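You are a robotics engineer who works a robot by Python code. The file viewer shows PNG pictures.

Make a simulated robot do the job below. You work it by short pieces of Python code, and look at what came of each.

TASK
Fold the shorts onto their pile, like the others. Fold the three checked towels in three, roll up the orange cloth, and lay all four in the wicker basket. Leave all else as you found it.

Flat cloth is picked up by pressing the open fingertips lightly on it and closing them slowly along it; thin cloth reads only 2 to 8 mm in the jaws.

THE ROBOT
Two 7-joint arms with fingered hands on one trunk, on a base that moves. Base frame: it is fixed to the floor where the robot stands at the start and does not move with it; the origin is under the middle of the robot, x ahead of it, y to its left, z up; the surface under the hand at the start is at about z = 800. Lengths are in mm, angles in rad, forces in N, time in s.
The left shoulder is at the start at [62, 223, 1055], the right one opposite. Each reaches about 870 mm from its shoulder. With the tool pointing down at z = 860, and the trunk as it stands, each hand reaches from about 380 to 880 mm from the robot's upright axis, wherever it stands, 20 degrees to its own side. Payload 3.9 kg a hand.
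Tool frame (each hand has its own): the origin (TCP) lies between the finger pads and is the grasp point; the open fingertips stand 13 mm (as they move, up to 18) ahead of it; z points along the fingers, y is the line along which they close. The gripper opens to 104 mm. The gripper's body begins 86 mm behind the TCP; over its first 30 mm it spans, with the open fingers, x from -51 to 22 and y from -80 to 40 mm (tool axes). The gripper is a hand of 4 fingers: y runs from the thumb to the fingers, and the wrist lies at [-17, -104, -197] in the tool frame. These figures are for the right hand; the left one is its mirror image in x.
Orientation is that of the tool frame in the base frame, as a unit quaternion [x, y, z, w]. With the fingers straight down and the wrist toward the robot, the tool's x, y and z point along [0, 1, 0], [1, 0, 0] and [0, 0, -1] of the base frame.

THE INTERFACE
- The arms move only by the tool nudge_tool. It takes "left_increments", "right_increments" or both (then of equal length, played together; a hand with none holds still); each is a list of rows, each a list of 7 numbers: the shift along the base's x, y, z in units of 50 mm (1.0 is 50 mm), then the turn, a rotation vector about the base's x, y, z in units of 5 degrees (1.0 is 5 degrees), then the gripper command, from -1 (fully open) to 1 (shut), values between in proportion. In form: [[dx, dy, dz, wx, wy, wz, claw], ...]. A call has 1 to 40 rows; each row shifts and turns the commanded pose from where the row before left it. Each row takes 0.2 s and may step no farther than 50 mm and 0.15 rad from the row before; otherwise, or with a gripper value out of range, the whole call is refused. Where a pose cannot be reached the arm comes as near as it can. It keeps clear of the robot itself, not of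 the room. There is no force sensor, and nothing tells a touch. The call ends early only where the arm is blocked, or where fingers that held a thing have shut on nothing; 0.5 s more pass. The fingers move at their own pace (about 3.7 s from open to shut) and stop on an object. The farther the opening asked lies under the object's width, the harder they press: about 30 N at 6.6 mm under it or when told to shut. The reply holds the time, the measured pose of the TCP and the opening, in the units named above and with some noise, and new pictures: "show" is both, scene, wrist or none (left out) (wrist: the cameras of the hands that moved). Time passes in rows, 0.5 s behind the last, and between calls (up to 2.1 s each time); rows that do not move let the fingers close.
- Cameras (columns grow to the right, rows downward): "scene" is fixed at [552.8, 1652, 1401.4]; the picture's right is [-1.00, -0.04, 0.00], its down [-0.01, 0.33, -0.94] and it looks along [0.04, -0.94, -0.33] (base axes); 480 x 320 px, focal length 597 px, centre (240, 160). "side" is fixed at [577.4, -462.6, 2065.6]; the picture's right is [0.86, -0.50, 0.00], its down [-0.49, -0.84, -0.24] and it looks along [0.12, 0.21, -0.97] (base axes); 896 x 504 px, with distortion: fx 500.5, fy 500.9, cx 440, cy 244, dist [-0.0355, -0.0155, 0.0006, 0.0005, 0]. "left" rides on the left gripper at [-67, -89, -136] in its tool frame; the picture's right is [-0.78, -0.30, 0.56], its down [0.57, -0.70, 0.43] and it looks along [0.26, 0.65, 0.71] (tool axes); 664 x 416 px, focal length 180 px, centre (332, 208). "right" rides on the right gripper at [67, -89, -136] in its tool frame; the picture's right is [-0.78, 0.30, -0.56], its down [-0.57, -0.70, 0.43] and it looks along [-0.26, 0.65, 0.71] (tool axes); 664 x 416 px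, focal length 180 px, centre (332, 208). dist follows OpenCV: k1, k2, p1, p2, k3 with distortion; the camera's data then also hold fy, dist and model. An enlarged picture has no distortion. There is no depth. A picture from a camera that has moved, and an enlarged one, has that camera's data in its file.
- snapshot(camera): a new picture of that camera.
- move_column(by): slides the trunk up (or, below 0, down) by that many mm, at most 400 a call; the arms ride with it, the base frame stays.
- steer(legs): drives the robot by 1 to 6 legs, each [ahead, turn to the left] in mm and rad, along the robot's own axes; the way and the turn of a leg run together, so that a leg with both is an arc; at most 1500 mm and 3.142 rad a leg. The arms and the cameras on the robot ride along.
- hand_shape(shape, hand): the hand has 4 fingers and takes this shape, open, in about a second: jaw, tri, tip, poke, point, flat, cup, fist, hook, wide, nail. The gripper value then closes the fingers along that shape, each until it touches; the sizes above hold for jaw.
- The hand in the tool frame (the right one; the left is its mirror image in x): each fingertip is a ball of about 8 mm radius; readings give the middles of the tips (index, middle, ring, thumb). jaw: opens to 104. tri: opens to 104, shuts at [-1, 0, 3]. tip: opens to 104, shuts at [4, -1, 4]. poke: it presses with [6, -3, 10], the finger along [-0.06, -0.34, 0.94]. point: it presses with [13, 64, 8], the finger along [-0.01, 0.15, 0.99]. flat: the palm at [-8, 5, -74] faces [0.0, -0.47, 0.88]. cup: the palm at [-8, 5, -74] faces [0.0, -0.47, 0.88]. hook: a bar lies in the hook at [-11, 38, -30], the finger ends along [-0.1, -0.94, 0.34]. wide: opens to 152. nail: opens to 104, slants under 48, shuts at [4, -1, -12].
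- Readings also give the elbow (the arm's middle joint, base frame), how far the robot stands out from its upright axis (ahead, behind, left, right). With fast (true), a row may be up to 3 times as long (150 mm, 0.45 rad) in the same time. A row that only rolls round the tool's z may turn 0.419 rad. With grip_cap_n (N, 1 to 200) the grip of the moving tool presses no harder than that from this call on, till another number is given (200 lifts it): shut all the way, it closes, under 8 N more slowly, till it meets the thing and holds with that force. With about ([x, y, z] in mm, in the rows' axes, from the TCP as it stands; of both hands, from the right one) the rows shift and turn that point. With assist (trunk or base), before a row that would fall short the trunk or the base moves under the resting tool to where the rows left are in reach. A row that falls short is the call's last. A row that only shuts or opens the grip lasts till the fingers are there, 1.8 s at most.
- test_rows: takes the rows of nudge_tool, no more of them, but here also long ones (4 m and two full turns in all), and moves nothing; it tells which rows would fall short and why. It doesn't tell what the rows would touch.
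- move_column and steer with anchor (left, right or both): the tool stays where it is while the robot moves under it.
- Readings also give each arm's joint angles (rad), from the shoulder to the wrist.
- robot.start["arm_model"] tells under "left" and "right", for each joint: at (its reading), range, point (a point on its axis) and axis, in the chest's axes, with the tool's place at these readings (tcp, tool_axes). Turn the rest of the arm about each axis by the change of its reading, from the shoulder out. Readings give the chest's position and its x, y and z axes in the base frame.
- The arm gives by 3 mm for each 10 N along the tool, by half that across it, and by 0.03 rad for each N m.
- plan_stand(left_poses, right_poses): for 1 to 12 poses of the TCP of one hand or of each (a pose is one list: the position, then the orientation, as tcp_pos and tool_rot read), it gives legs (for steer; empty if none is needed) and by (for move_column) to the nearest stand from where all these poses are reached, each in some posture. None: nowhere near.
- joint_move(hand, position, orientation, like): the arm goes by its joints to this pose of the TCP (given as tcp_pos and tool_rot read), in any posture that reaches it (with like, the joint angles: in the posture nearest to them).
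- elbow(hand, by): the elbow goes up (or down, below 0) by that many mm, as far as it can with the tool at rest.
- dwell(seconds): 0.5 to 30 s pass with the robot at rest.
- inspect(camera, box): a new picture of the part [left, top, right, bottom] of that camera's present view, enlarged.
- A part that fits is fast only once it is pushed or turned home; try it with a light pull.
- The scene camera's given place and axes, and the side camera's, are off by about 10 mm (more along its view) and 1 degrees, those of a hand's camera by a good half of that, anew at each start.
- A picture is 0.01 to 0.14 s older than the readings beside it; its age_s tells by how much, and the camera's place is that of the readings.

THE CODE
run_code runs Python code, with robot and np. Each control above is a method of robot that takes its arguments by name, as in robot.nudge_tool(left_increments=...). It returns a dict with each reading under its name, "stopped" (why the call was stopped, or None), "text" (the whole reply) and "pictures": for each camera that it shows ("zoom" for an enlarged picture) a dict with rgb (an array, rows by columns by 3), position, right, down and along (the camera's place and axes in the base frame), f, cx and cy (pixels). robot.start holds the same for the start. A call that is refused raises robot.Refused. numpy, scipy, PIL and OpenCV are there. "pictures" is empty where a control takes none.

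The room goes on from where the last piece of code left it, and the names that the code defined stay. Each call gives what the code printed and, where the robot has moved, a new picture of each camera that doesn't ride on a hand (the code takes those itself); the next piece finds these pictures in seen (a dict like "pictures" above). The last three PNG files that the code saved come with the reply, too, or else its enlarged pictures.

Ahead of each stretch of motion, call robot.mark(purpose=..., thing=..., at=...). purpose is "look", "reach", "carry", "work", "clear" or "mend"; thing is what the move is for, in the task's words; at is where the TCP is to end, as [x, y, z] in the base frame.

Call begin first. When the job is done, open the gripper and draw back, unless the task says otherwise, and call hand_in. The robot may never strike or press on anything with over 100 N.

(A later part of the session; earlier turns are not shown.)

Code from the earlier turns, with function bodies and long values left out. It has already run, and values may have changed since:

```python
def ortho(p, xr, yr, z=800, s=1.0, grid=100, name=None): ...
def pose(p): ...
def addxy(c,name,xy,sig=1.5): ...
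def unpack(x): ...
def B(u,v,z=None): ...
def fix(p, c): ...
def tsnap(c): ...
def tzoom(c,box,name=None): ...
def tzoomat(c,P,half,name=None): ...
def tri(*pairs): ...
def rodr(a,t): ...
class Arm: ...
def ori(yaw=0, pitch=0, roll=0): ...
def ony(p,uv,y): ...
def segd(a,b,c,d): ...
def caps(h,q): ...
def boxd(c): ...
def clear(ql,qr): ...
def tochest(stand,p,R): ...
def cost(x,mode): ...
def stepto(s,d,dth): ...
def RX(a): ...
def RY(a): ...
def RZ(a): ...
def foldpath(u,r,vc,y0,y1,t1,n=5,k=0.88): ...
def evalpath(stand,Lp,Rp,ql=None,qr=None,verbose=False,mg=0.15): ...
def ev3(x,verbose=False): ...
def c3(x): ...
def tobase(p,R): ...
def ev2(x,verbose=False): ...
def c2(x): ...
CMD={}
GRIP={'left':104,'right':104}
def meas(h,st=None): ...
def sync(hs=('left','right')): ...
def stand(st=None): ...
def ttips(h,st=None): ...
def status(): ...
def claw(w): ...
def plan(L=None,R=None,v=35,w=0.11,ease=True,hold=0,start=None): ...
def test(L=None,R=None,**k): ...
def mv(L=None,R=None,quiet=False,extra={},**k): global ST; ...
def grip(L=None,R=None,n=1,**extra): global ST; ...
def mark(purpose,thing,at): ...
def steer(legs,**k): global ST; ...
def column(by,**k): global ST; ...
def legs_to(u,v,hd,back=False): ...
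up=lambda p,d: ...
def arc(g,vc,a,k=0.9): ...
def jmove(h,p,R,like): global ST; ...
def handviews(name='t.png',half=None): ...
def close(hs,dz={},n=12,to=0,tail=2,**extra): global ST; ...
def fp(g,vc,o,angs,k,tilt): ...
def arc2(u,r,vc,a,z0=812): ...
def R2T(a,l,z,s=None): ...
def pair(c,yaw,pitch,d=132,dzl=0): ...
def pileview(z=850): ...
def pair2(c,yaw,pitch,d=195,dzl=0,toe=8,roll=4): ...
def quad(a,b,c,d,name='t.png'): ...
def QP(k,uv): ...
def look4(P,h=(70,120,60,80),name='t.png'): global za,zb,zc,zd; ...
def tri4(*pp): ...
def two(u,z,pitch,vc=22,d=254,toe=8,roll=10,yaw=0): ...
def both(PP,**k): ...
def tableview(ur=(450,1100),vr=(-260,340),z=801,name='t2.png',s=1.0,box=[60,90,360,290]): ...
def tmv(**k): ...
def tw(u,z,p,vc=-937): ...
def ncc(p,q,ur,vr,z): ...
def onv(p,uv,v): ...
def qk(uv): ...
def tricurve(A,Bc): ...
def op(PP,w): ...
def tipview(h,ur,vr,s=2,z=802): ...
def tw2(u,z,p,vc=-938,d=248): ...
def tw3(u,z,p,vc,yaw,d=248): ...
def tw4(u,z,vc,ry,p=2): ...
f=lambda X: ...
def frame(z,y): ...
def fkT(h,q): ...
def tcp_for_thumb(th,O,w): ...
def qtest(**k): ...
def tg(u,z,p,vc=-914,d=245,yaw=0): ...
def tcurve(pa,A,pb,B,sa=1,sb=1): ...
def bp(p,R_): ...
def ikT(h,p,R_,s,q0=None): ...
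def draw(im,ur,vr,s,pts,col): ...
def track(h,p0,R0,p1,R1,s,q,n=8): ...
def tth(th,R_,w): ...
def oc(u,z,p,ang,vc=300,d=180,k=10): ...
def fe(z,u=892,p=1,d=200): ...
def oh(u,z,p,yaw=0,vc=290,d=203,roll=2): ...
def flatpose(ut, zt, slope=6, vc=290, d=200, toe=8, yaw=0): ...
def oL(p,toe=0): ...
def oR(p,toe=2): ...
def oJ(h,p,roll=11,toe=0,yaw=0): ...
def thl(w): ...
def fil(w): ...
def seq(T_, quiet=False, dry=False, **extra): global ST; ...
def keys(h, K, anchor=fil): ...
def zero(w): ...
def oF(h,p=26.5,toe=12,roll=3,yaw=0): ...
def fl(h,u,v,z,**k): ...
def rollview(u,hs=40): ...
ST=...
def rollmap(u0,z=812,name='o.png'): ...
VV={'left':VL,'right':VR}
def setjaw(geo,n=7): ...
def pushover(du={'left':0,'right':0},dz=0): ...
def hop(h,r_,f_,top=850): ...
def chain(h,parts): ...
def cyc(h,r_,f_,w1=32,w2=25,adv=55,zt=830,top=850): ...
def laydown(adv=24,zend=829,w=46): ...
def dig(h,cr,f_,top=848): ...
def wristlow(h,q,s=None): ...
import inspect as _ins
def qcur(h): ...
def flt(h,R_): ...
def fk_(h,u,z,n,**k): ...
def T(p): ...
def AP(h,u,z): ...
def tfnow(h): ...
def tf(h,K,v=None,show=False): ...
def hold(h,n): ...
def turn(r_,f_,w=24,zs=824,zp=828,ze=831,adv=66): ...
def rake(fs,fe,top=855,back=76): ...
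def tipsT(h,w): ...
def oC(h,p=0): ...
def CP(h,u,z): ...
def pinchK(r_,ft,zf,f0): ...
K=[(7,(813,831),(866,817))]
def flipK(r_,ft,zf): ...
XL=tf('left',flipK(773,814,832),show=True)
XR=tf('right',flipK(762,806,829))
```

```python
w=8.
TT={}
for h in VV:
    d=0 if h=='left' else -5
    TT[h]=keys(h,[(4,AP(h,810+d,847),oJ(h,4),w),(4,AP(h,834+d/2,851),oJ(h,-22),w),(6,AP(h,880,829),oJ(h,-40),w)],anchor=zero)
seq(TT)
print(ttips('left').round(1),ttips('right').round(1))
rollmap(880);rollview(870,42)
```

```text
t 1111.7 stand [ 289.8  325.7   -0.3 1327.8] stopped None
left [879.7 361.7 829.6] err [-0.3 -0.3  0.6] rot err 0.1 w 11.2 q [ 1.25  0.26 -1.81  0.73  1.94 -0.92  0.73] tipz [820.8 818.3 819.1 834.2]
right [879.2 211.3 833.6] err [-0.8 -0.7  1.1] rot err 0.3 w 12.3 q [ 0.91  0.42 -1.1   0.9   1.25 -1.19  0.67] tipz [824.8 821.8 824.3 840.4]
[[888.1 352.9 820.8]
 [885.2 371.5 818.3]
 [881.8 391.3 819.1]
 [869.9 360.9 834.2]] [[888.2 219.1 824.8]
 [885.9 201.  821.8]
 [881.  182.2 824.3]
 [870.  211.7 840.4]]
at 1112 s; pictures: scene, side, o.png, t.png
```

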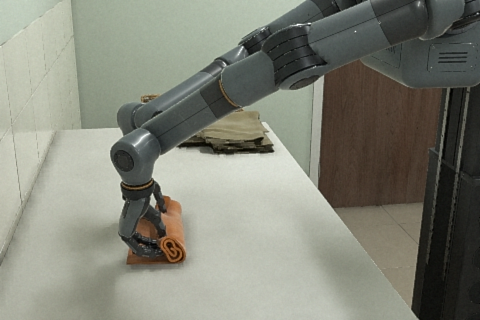

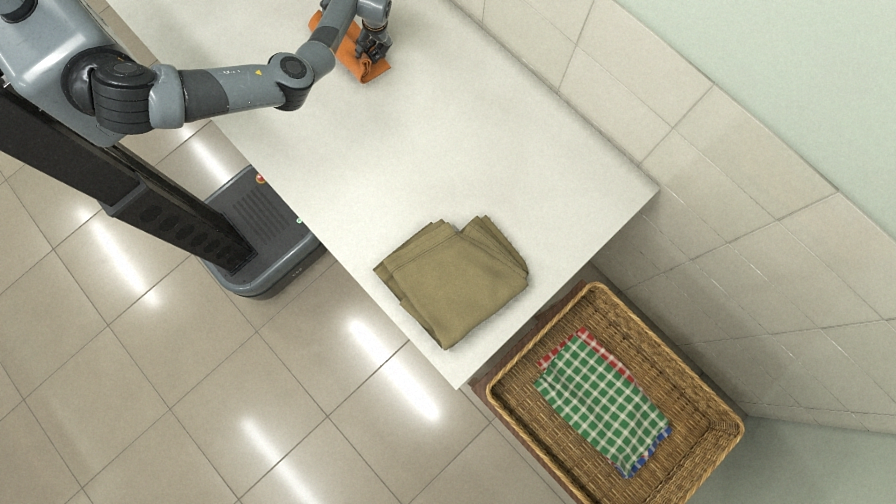

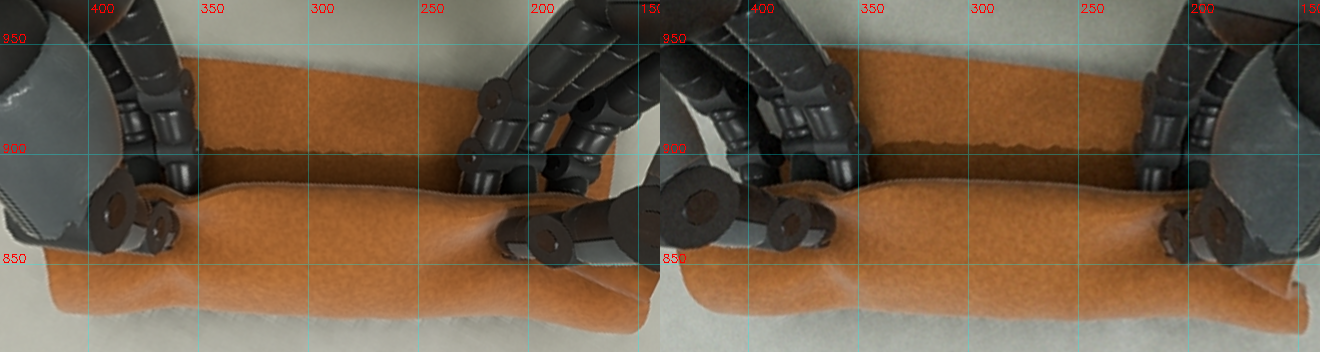

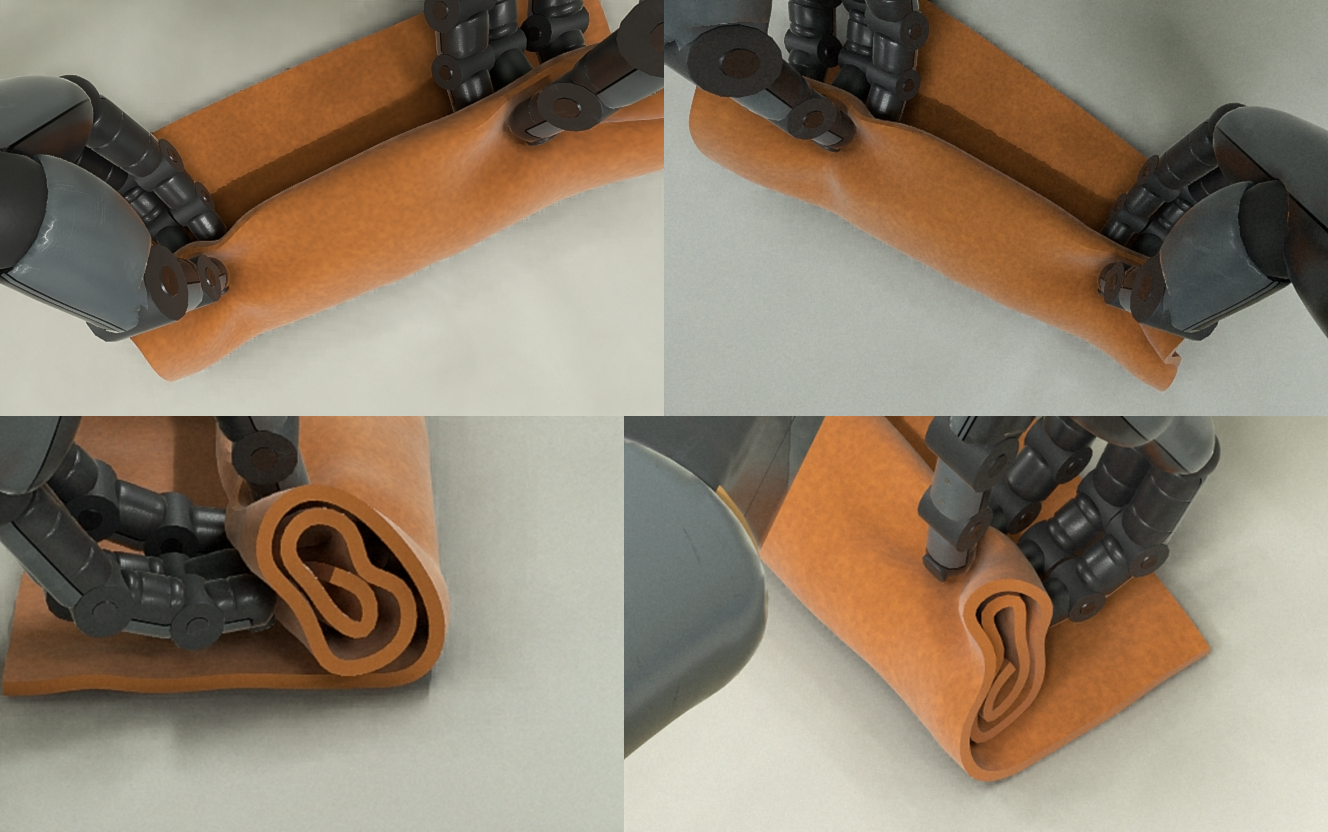

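```python
for h in VV: GRIP[h]=8.
K=[(8,(884,836),(944,820))]
XL=tf('left',K,show=True); XR=tf('right',K)
seq({'left':XL,'right':XR})
print(ttips('left').round(1),ttips('right').round(1))
rollmap(890);rollview(880,42)
```

```text
[871. 836.] [894. 818.] p -33 w 12 
[873. 836.] [901. 819.] p -28 w 16 
[875. 836.] [908. 819.] p -24 w 21 
[876. 836.] [916. 819.] p -21 w 25 
[878. 836.] [923. 819.] p -18 w 30 
[880. 836.] [930. 820.] p -16 w 35 
[882. 836.] [937. 820.] p -15 w 40 
[884. 836.] [944. 820.] p -13 w 45 
t 1114.1 stand [ 289.8  325.6   -0.3 1327.7] stopped None
left [914.7 361.8 831.2] err [-0.2 -0.5  0.5] rot err 0.3 w 45.9 q [ 1.39  0.45 -2.19  1.24  1.01 -0.37  1.78] tipz [822.2 818.2 816.4 836.2]
right [914.3 211.3 834.3] err [-0.6 -0.3  0.1] rot err 0.2 w 43.7 q [ 0.75  0.61 -1.16  1.29  0.75 -0.83  1.03] tipz [825.4 821.8 822.3 838.6]
[[943.9 351.  822.2]
 [942.9 371.4 818.2]
 [943.1 393.2 816.4]
 [880.4 362.1 836.2]] [[942.5 221.9 825.4]
 [942.  200.7 821.8]
 [942.1 179.7 822.3]
 [883.5 212.5 838.6]]
at 1115 s; pictures: scene, side, o.png, t.png
```

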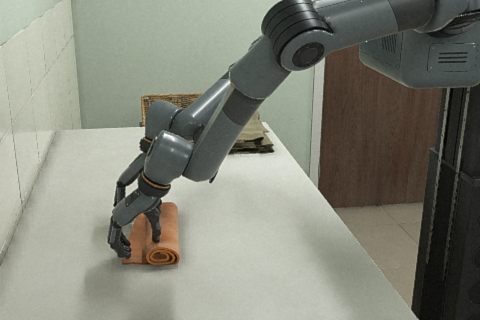

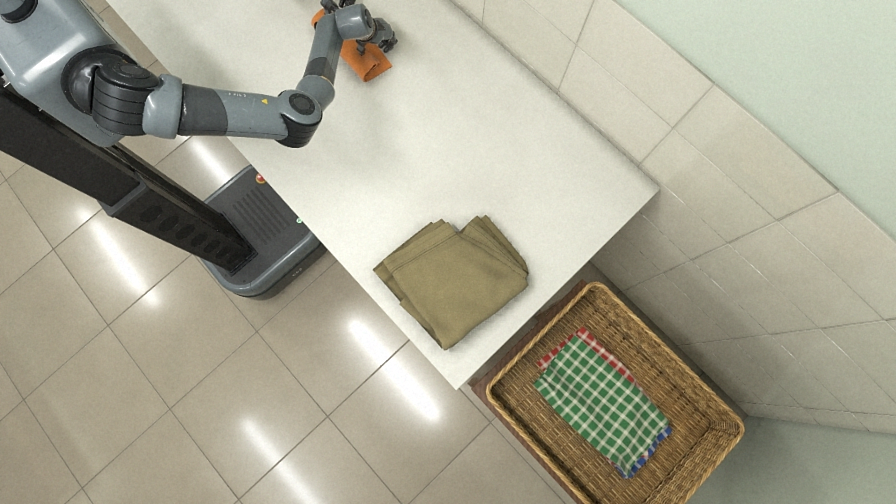

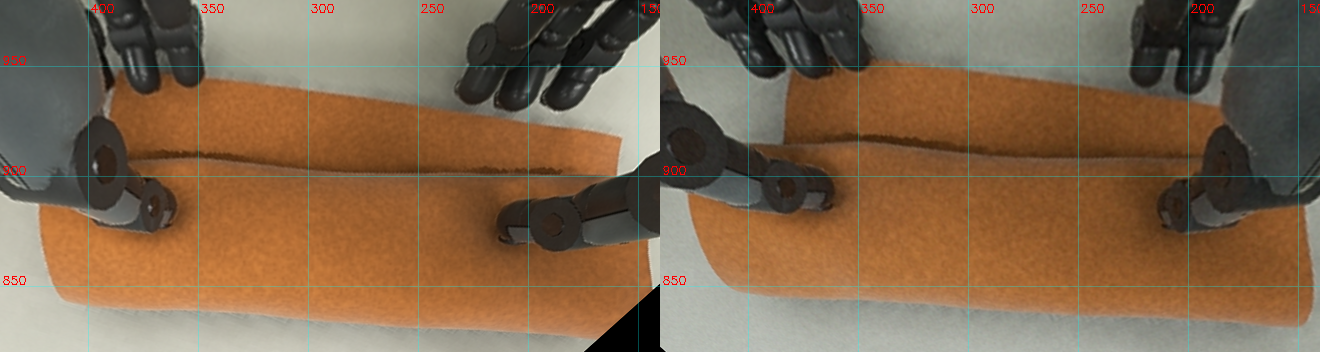

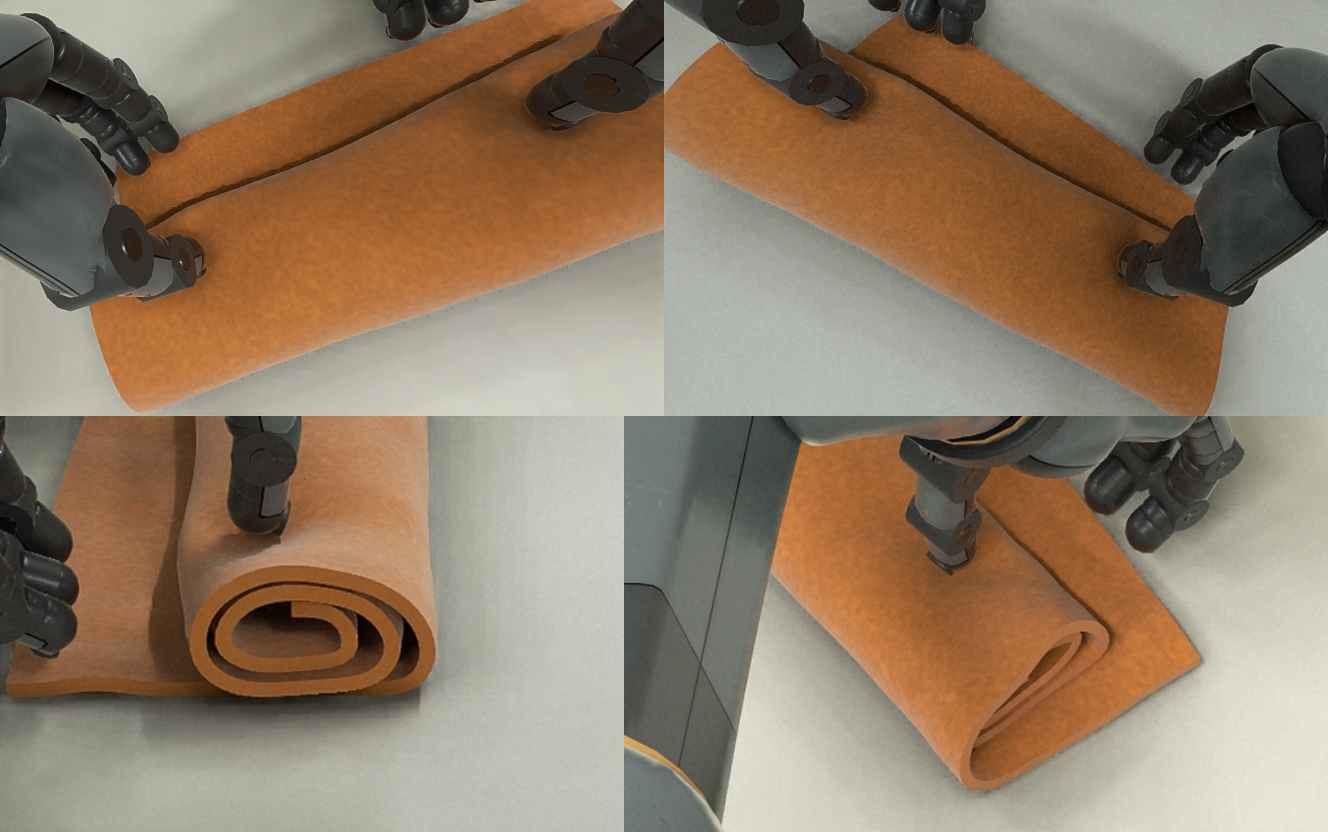

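```python
def flipK(r_,ft,zf):
    a,b=tfnow('left')
    return [(3,(a[0]-2,853),(b[0]-4,842)),(6,(r_-15,850),(ft+14,853)),(7,(r_-15,808),(ft+6,zf+9)),(2,(r_-9,807.7),(ft+2,zf)),(8,(ft-23,zf-15),(ft,zf-5))]
XL=tf('left',flipK(842,886,835)); XR=tf('right',flipK(835,881,832))
seq({'left':XL,'right':XR})
print(ttips('left').round(1),ttips('right').round(1))
rollview(875,42)
```

```text
t 1120.7 stand [ 289.4  325.7   -0.3 1328. ] stopped None
left [872.  361.3 828.5] err [-1.5 -1.   0.9] rot err 0.2 w 19.0 q [ 0.96  0.58 -1.98  1.35 -0.52 -0.98  2.59] tipz [834.  831.8 828.  820.3]
right [867.1 211.6 829.4] err [-1.3 -0.   1.3] rot err 0.2 w 21.0 q [ 0.13  0.51 -0.81  1.34 -1.06 -0.42  1.96] tipz [835.7 832.4 829.8 821.2]
[[886.3 352.5 834. ]
 [887.8 371.7 831.8]
 [885.8 390.8 828. ]
 [859.7 360.7 820.3]] [[881.3 219.7 835.7]
 [885.5 201.1 832.4]
 [883.  181.4 829.8]
 [855.  212.2 821.2]]
at 1121 s; pictures: scene, side, t.png
```

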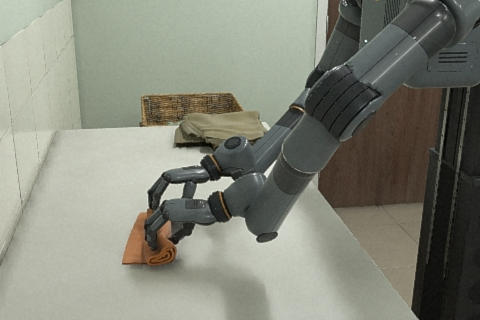

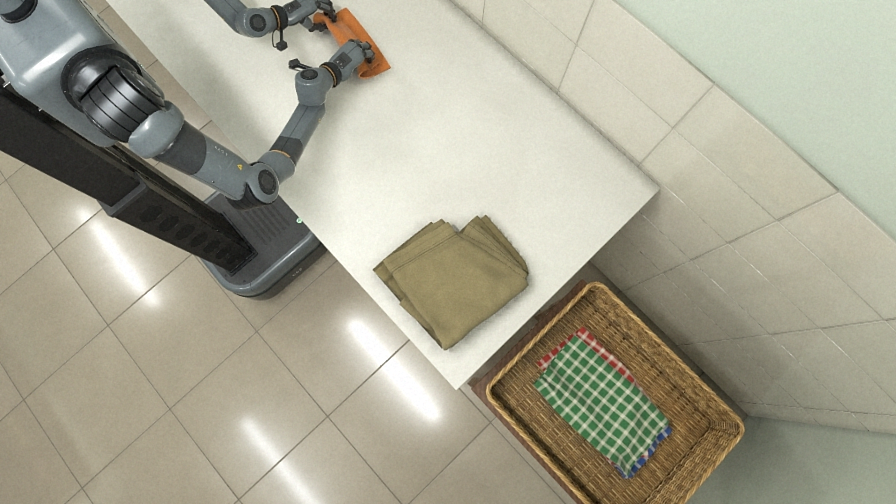

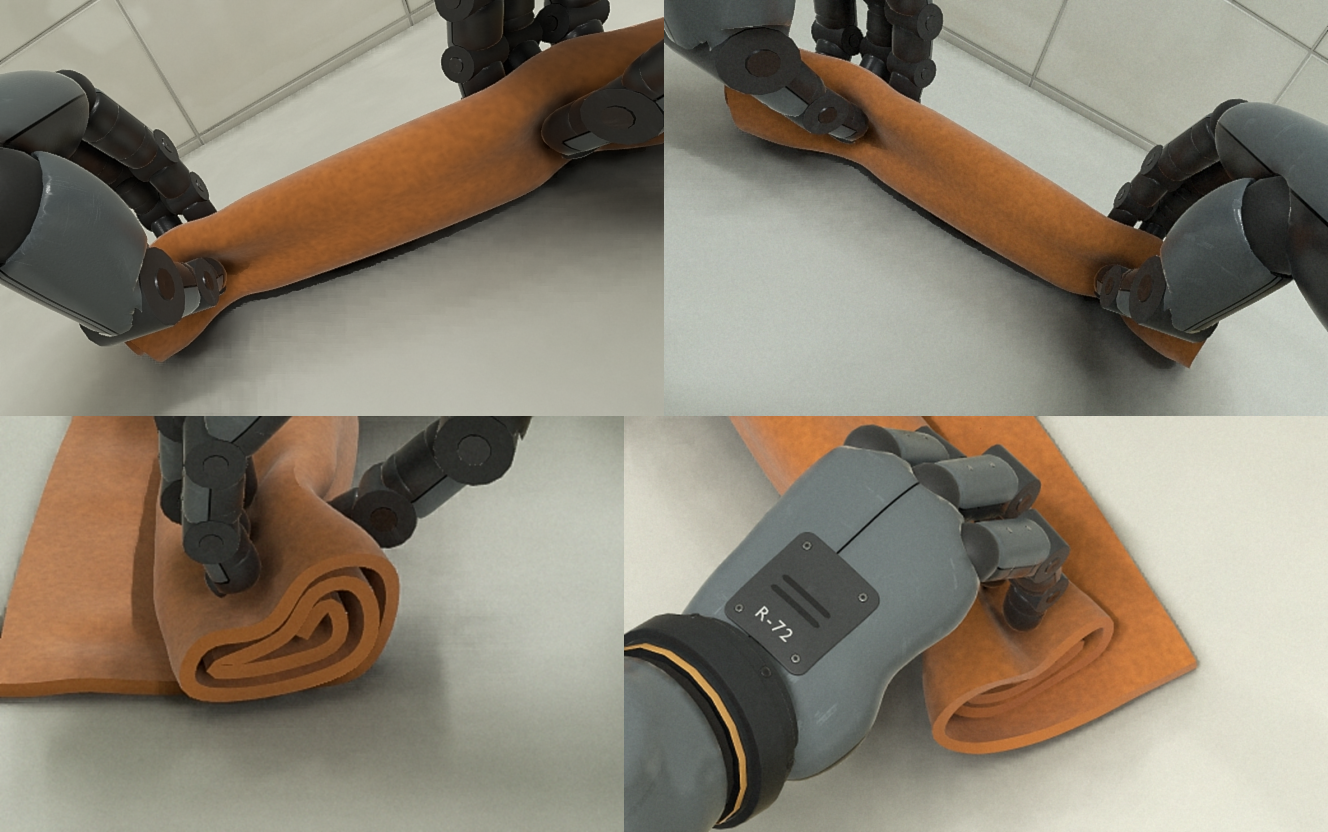

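```python
w=8.
TT={}
for h in VV:
    d=0 if h=='left' else -5
    TT[h]=keys(h,[(4,AP(h,866+d,850),oJ(h,4),w),(4,AP(h,850+d/2,855),oJ(h,-22),w),(6,AP(h,894,832),oJ(h,-40),w)],anchor=zero)
seq(TT)
print(ttips('left').round(1),ttips('right').round(1))
rollmap(880);rollview(880,42)
```

```text
t 1124.1 stand [ 289.8  325.2   -0.3 1328.6] stopped None
left [892.7 360.7 832.8] err [-1.3 -1.3  0.8] rot err 0.2 w 7.3 q [ 1.21  0.12 -1.7   0.44  1.92 -1.02  0.58] tipz [823.6 820.7 824.  839.6]
right [893.6 211.8 836.5] err [-0.4 -0.2  1. ] rot err 0.2 w 14.6 q [ 0.97  0.33 -1.1   0.72  1.28 -1.19  0.6 ] tipz [827.9 823.6 825.1 844.3]
[[898.8 351.4 823.6]
 [896.9 370.7 820.7]
 [894.1 389.2 824. ]
 [879.3 360.  839.6]] [[902.2 220.3 827.9]
 [901.5 201.4 823.6]
 [896.4 182.4 825.1]
 [880.4 212.2 844.3]]
at 1124 s; pictures: scene, side, o.png, t.png
```

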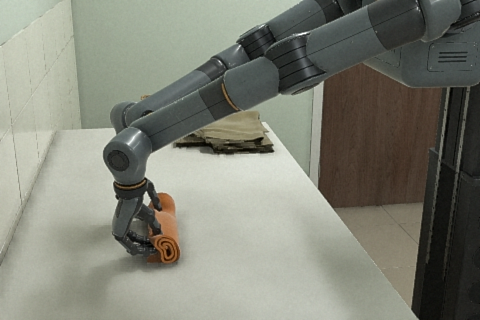

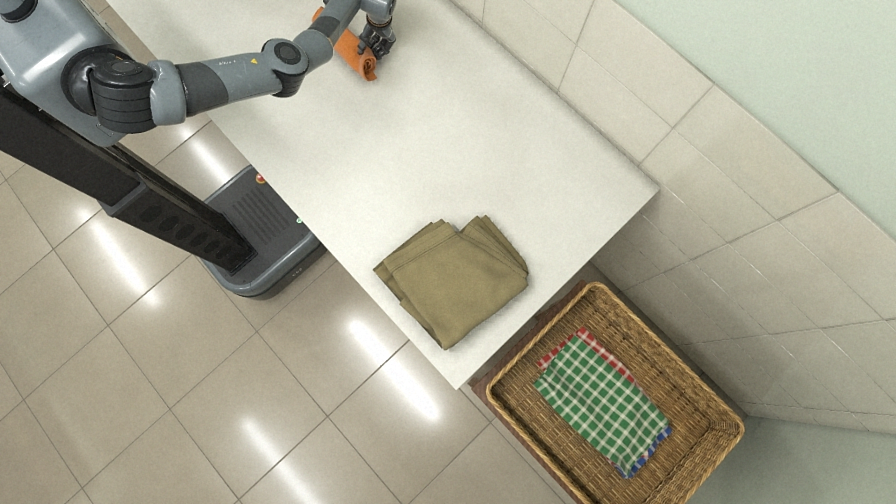

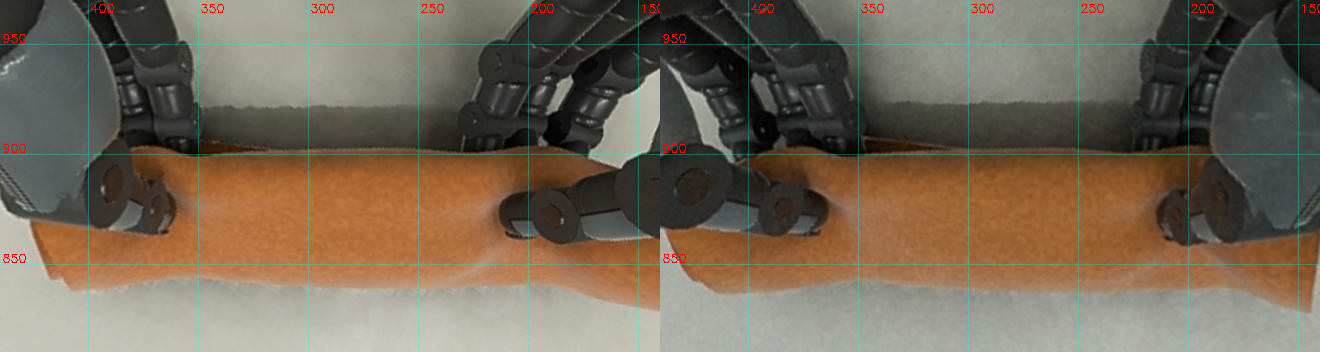

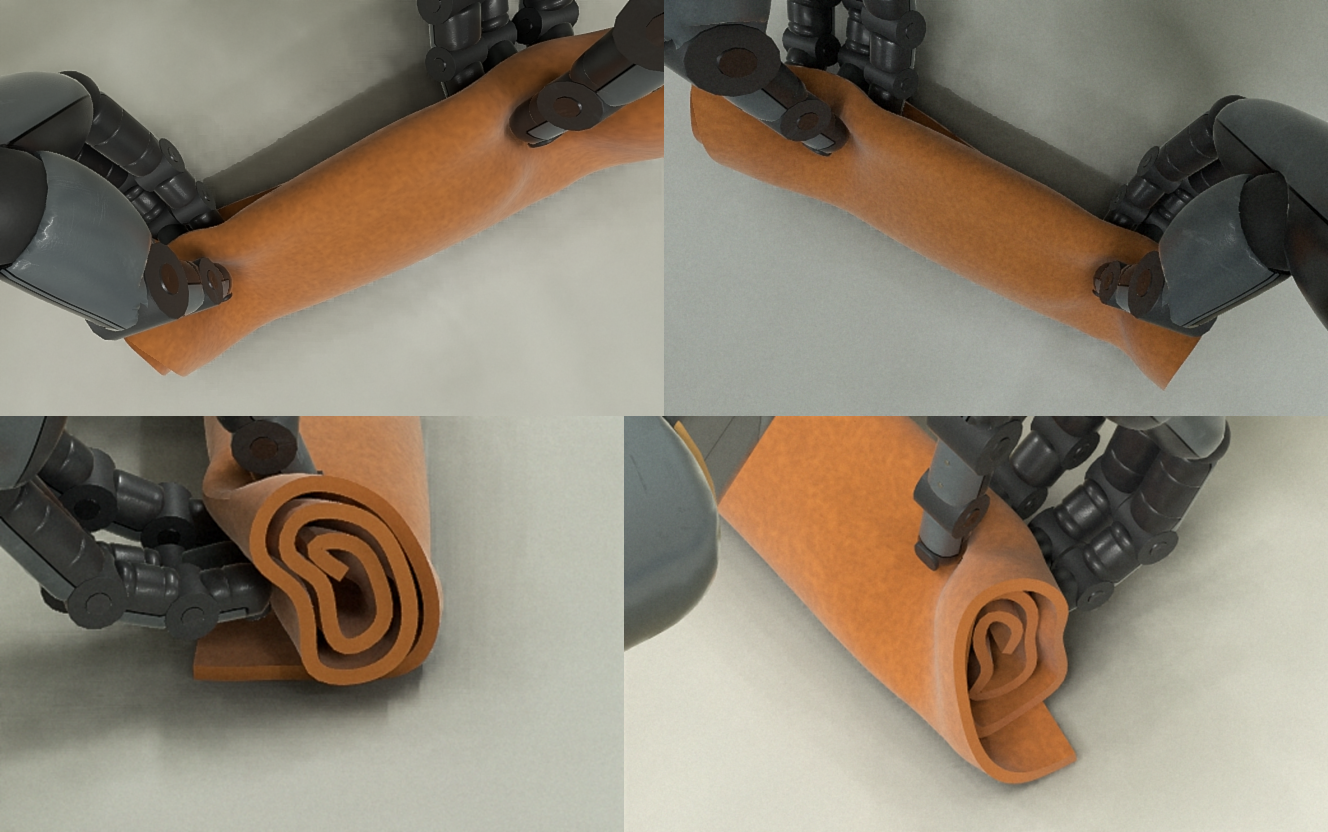

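```python
for h in VV: GRIP[h]=8.
K=[(9,(904,839),(968,822))]
XL=tf('left',K); XR=tf('right',K)
seq({'left':XL,'right':XR})
print(ttips('left').round(1),ttips('right').round(1))
rollmap(900);rollview(895,42)
```

```text
t 1126.6 stand [ 289.6  325.8   -0.3 1328.5] stopped None
left [936.  361.7 833.9] err [-0.9 -0.6  0.7] rot err 0.4 w 46.8 q [ 1.39  0.39 -2.19  1.13  1.23 -0.35  1.59] tipz [824.8 821.5 819.5 838.3]
right [935.9 211.5 837.8] err [-1.  -0.2  1.1] rot err 0.1 w 46.5 q [ 0.8   0.56 -1.16  1.18  0.82 -0.81  0.96] tipz [828.3 825.4 823.1 842.5]
[[965.8 351.  824.8]
 [965.8 371.3 821.5]
 [965.4 392.8 819.5]
 [903.3 362.1 838.3]] [[965.4 222.  828.3]
 [965.3 201.4 825.4]
 [965.7 180.8 823.1]
 [903.1 212.1 842.5]]
at 1127 s; pictures: scene, side, o.png, t.png
```

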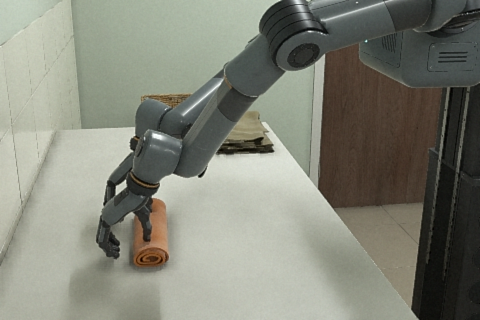

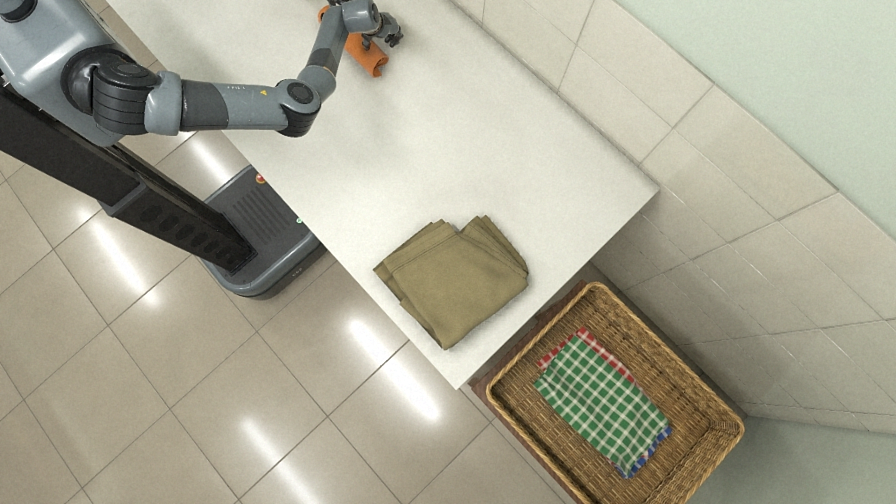

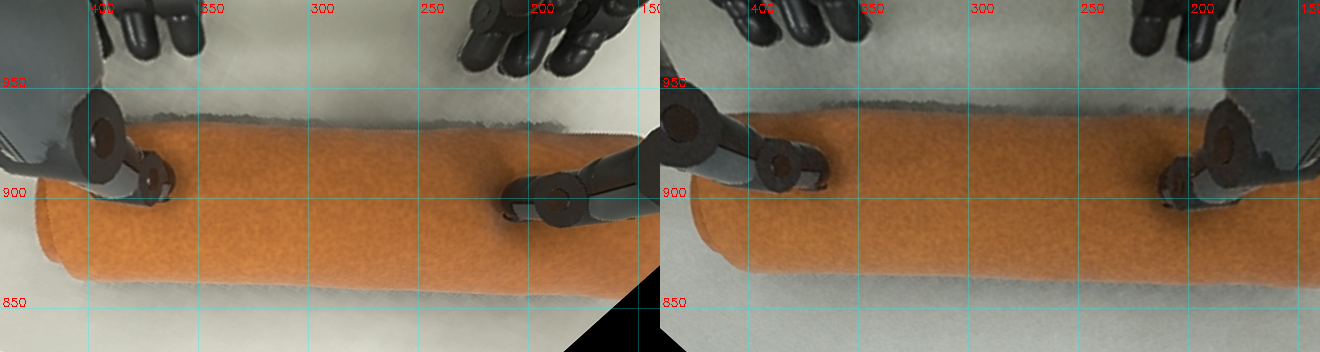

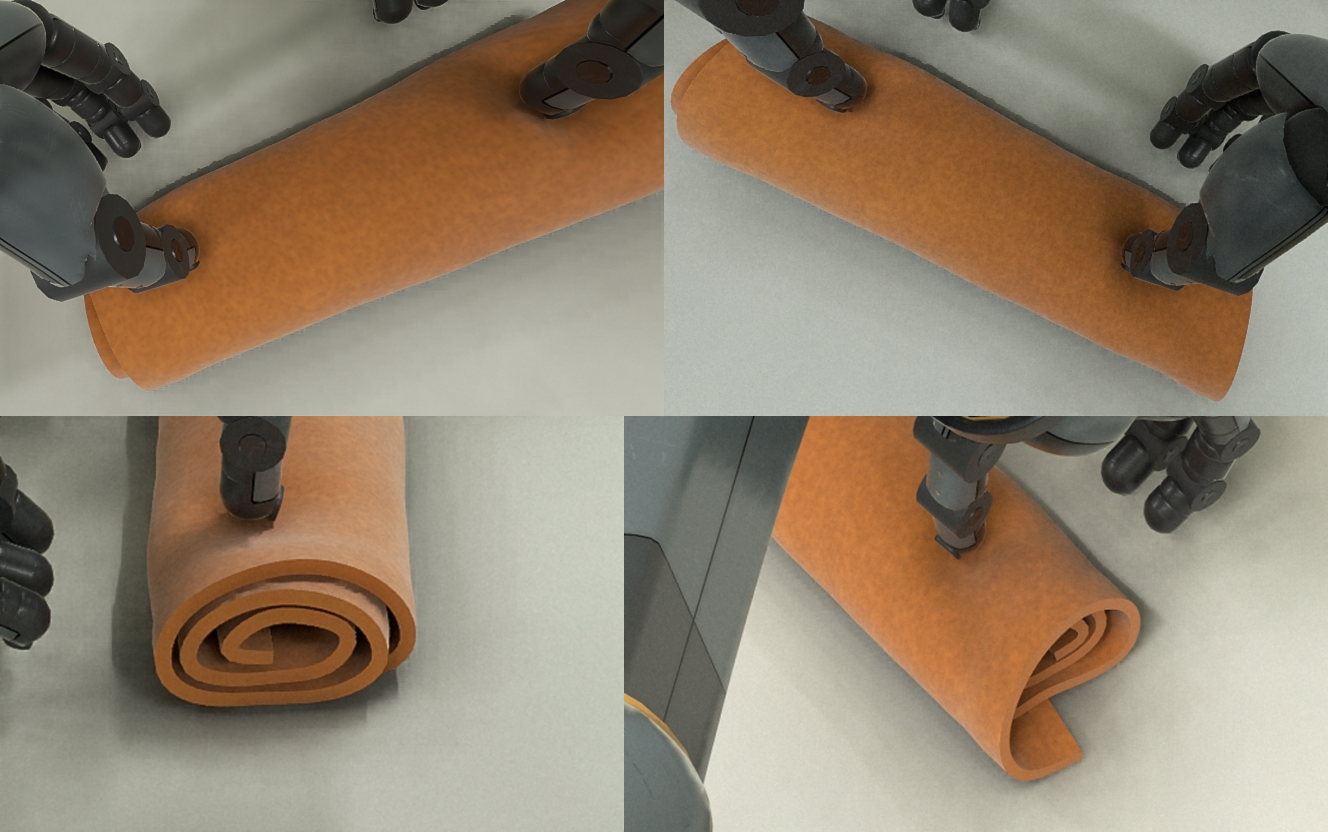

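```python
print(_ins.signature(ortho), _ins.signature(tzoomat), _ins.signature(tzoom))
p=tzoomat('side',[700,-930,690],330,'z1.png')
print(type(p))
ortho(p,(470,930),(-1210,-660),668,2,50,'o1.png')
ortho(p,(470,930),(-1210,-660),698,2,50,'o2.png')
```

```text
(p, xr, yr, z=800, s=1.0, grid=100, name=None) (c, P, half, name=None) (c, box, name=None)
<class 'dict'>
at 1127 s; pictures: z1.png, o1.png, o2.png
```

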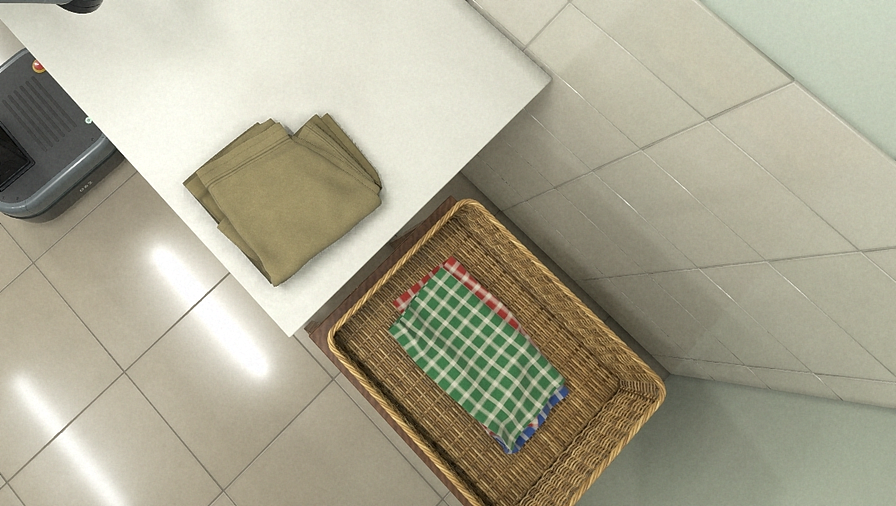

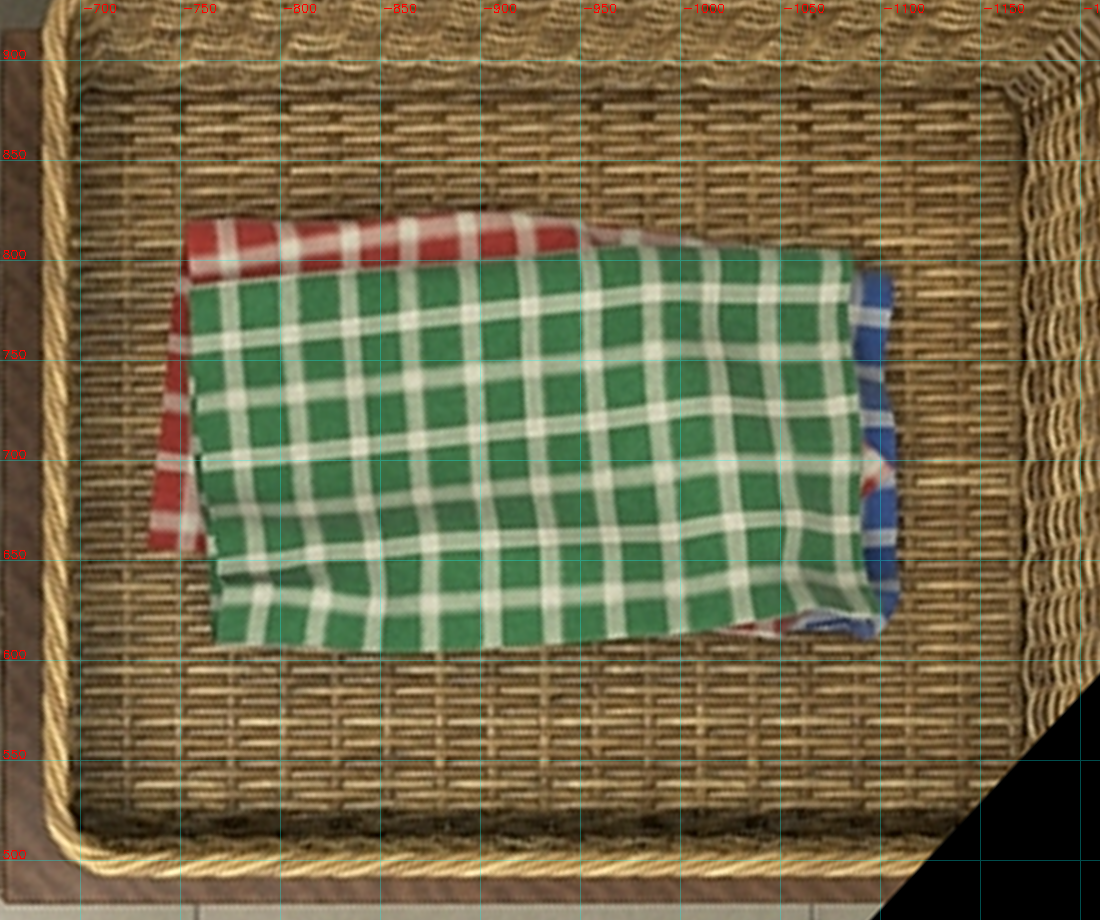

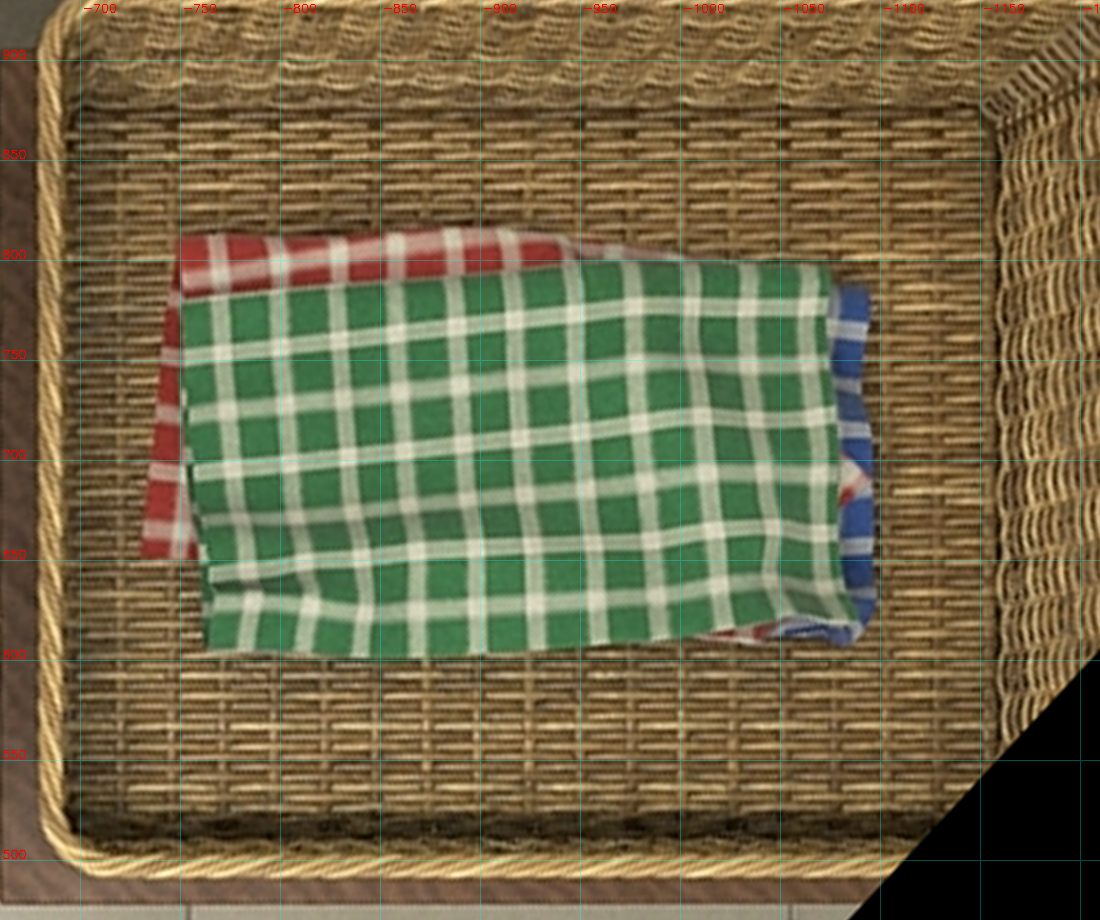

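```python
mark('reach','orange cloth',[897,287,817])
def pickK(r_,f_):
    a,b=tfnow('left'); c=(r_+f_)/2
    return [(3,(a[0]-3,857),(b[0]-1,840)),(8,(r_-13,855),(f_+15,838)),(5,(r_-14,812.5),(f_+12,814)),(13,(c-15,812),(c+15,814))]
XL=tf('left',pickK(864,936),show=True); XR=tf('right',pickK(858,932))
seq({'left':XL,'right':XR},grip_cap_n=10)
print(ttips('left').round(1),ttips('right').round(1))
print(ST['stands out'])
rollview(897,45)
```

```text
[904. 847.] [968. 830.] p -13 w 49 
[902. 854.] [968. 837.] p -13 w 50 
[901. 857.] [967. 840.] p -13 w 51 
[898. 857.] [966. 840.] p -12 w 53 
[892. 857.] [964. 840.] p -12 w 57 
[884. 857.] [962. 840.] p -11 w 63 
[875. 857.] [959. 840.] p -10 w 69 !
[866. 856.] [957. 839.] p -9 w 75 
[859. 856.] [954. 839.] p -9 w 80 
[853. 855.] [952. 838.] p -9 w 83 
[851. 855.] [951. 838.] p -9 w 84 
[851. 850.] [950. 835.] p -8 w 83 
[850. 840.] [950. 829.] p -5 w 82 
[850. 827.] [949. 822.] p -2 w 82 
[850. 817.] [949. 816.] p 1 w 81 
[850. 812.] [948. 814.] p 2 w 81 
[850. 812.] [947. 814.] p 2 w 79 
[851. 812.] [946. 814.] p 2 w 77 
[852. 812.] [944. 814.] p 2 w 74 
[854. 812.] [942. 814.] p 2 w 71 
[856. 812.] [940. 814.] p 3 w 67 
[858. 812.] [938. 814.] p 3 w 62 
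[861. 812.] [935. 814.] p 3 w 56 
[864. 812.] [932. 814.] p 3 w 50 !
[868. 812.] [929. 814.] p 4 w 44 !
[872. 812.] [926. 814.] p 4 w 37 !
[876. 812.] [923. 814.] p 5 w 29 !
[880. 812.] [919. 814.] p 6 w 21 !
[885. 812.] [915. 814.] p 7 w 13 !
t 1132.9 stand [ 288.7  325.9   -0.3 1328.1] stopped None
left [899.2 361.7 818.7] err [-0.7 -0.6  2.9] rot err 0.4 w 17.1 q [ 1.05  0.59 -1.9   1.31 -0.03 -0.63  2.27] tipz [817.6 815.2 813.5 813. ]
right [893.2 211.6 821.8] err [-1.7 -0.1  2.5] rot err 0.3 w 24.4 q [ 0.44  0.62 -1.06  1.4  -0.04 -0.62  1.4 ] tipz [822.9 820.2 818.2 817.7]
[[914.4 352.4 817.6]
 [916.1 371.4 815.2]
 [911.9 392.7 813.5]
 [879.9 361.1 813. ]] [[912.6 220.2 822.9]
 [914.7 201.6 820.2]
 [911.4 181.4 818.2]
 [878.2 213.6 817.7]]
[670.0, 240.0, 400.0, 430.0]
at 1133 s; pictures: scene, side, t.png
```

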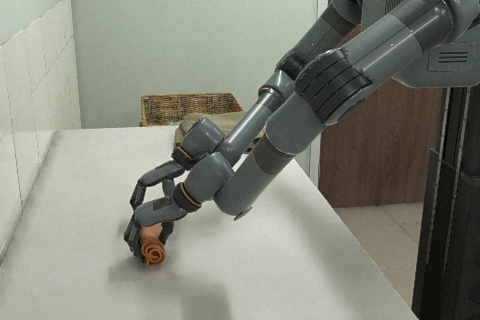

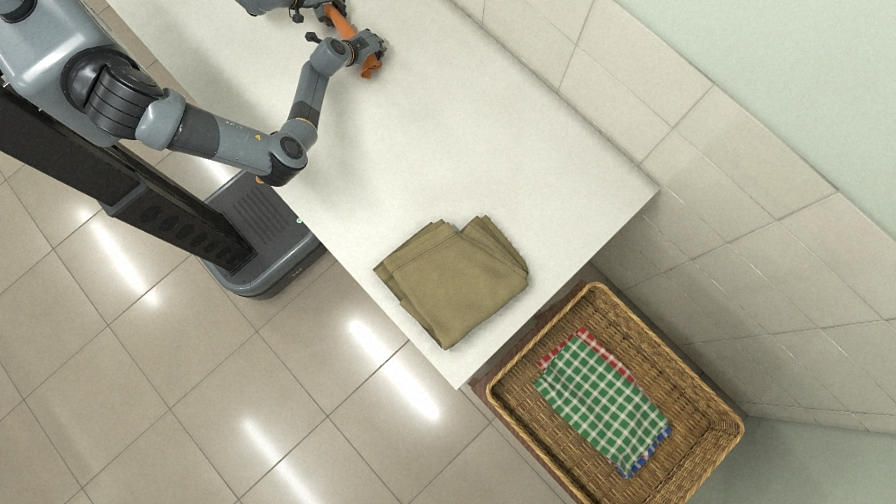

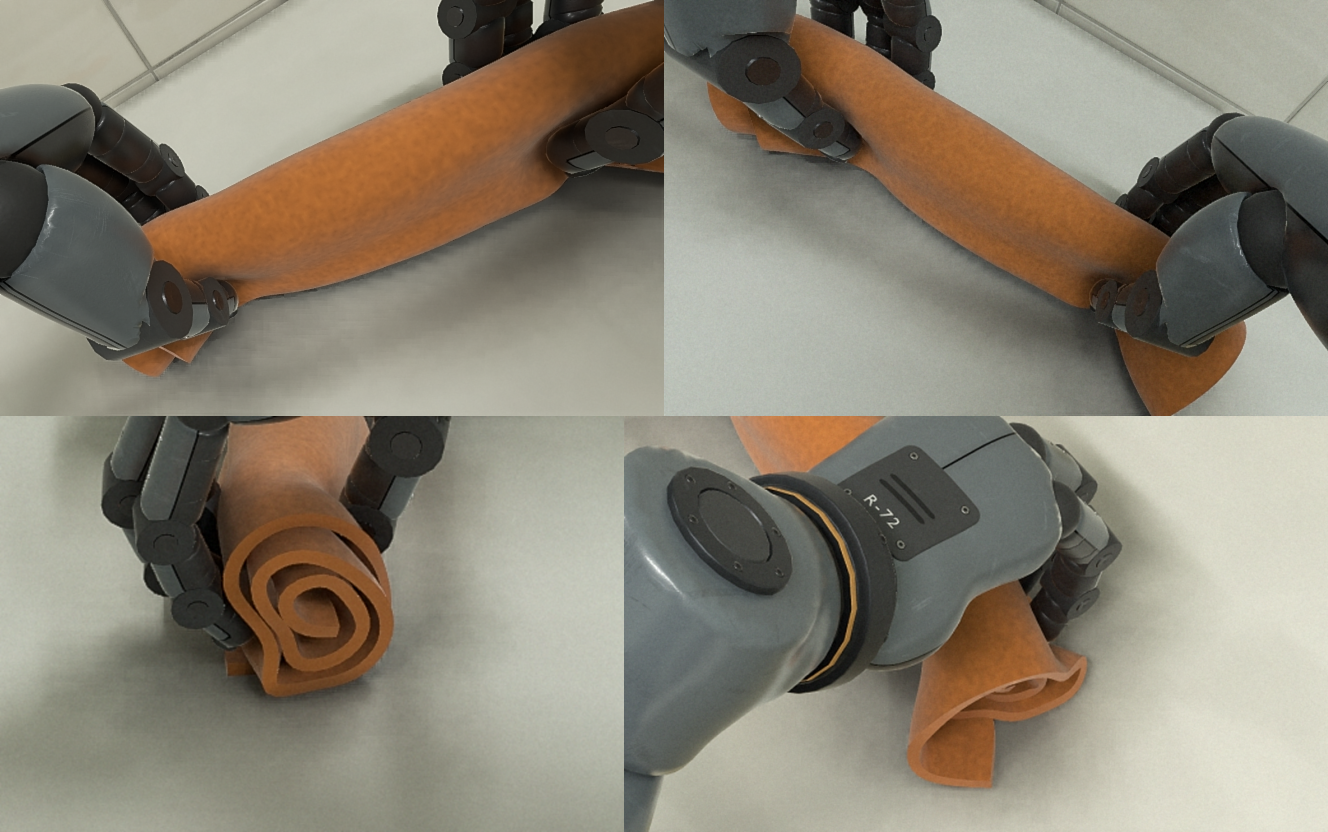

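```python
mark('carry','orange cloth',[705,-920,715])
TT={}
for h in VV:
    d=3 if h=='left' else -3
    TT[h]=keys(h,[(3,AP(h,892+d,850),CMD[h][1],10.),(7,AP(h,825,965),oJ(h,4),10.)],anchor=zero)
seq(TT)
print(ttips('left').round(1),ttips('right').round(1))
print(ST['stands out'])
look4([825,287,965],(70,120,130,170))
```

```text
t 1135.7 stand [ 288.4  325.4   -0.3 1326. ] stopped None
left [823.4 361.6 967.5] err [-1.6 -0.4  2.5] rot err 0.4 w 16.8 q [ 1.35  0.94 -1.94  2.04  0.24 -0.92  2.16] tipz [966.1 963.2 961.1 963.6]
right [822.7 211.8 970.6] err [-2.3 -0.2  2.1] rot err 0.5 w 17.9 q [ 0.44  0.96 -0.99  2.09  0.23 -1.02  1.37] tipz [969.6 965.4 966.5 967.4]
[[838.4 352.9 966.1]
 [839.4 371.9 963.2]
 [834.3 390.8 961.1]
 [805.9 359.2 963.6]] [[838.6 220.8 969.6]
 [842.  201.4 965.4]
 [836.  181.7 966.5]
 [807.5 213.8 967.4]]
[590.0, 240.0, 460.0, 510.0]
at 1136 s; pictures: scene, side, t.png
```

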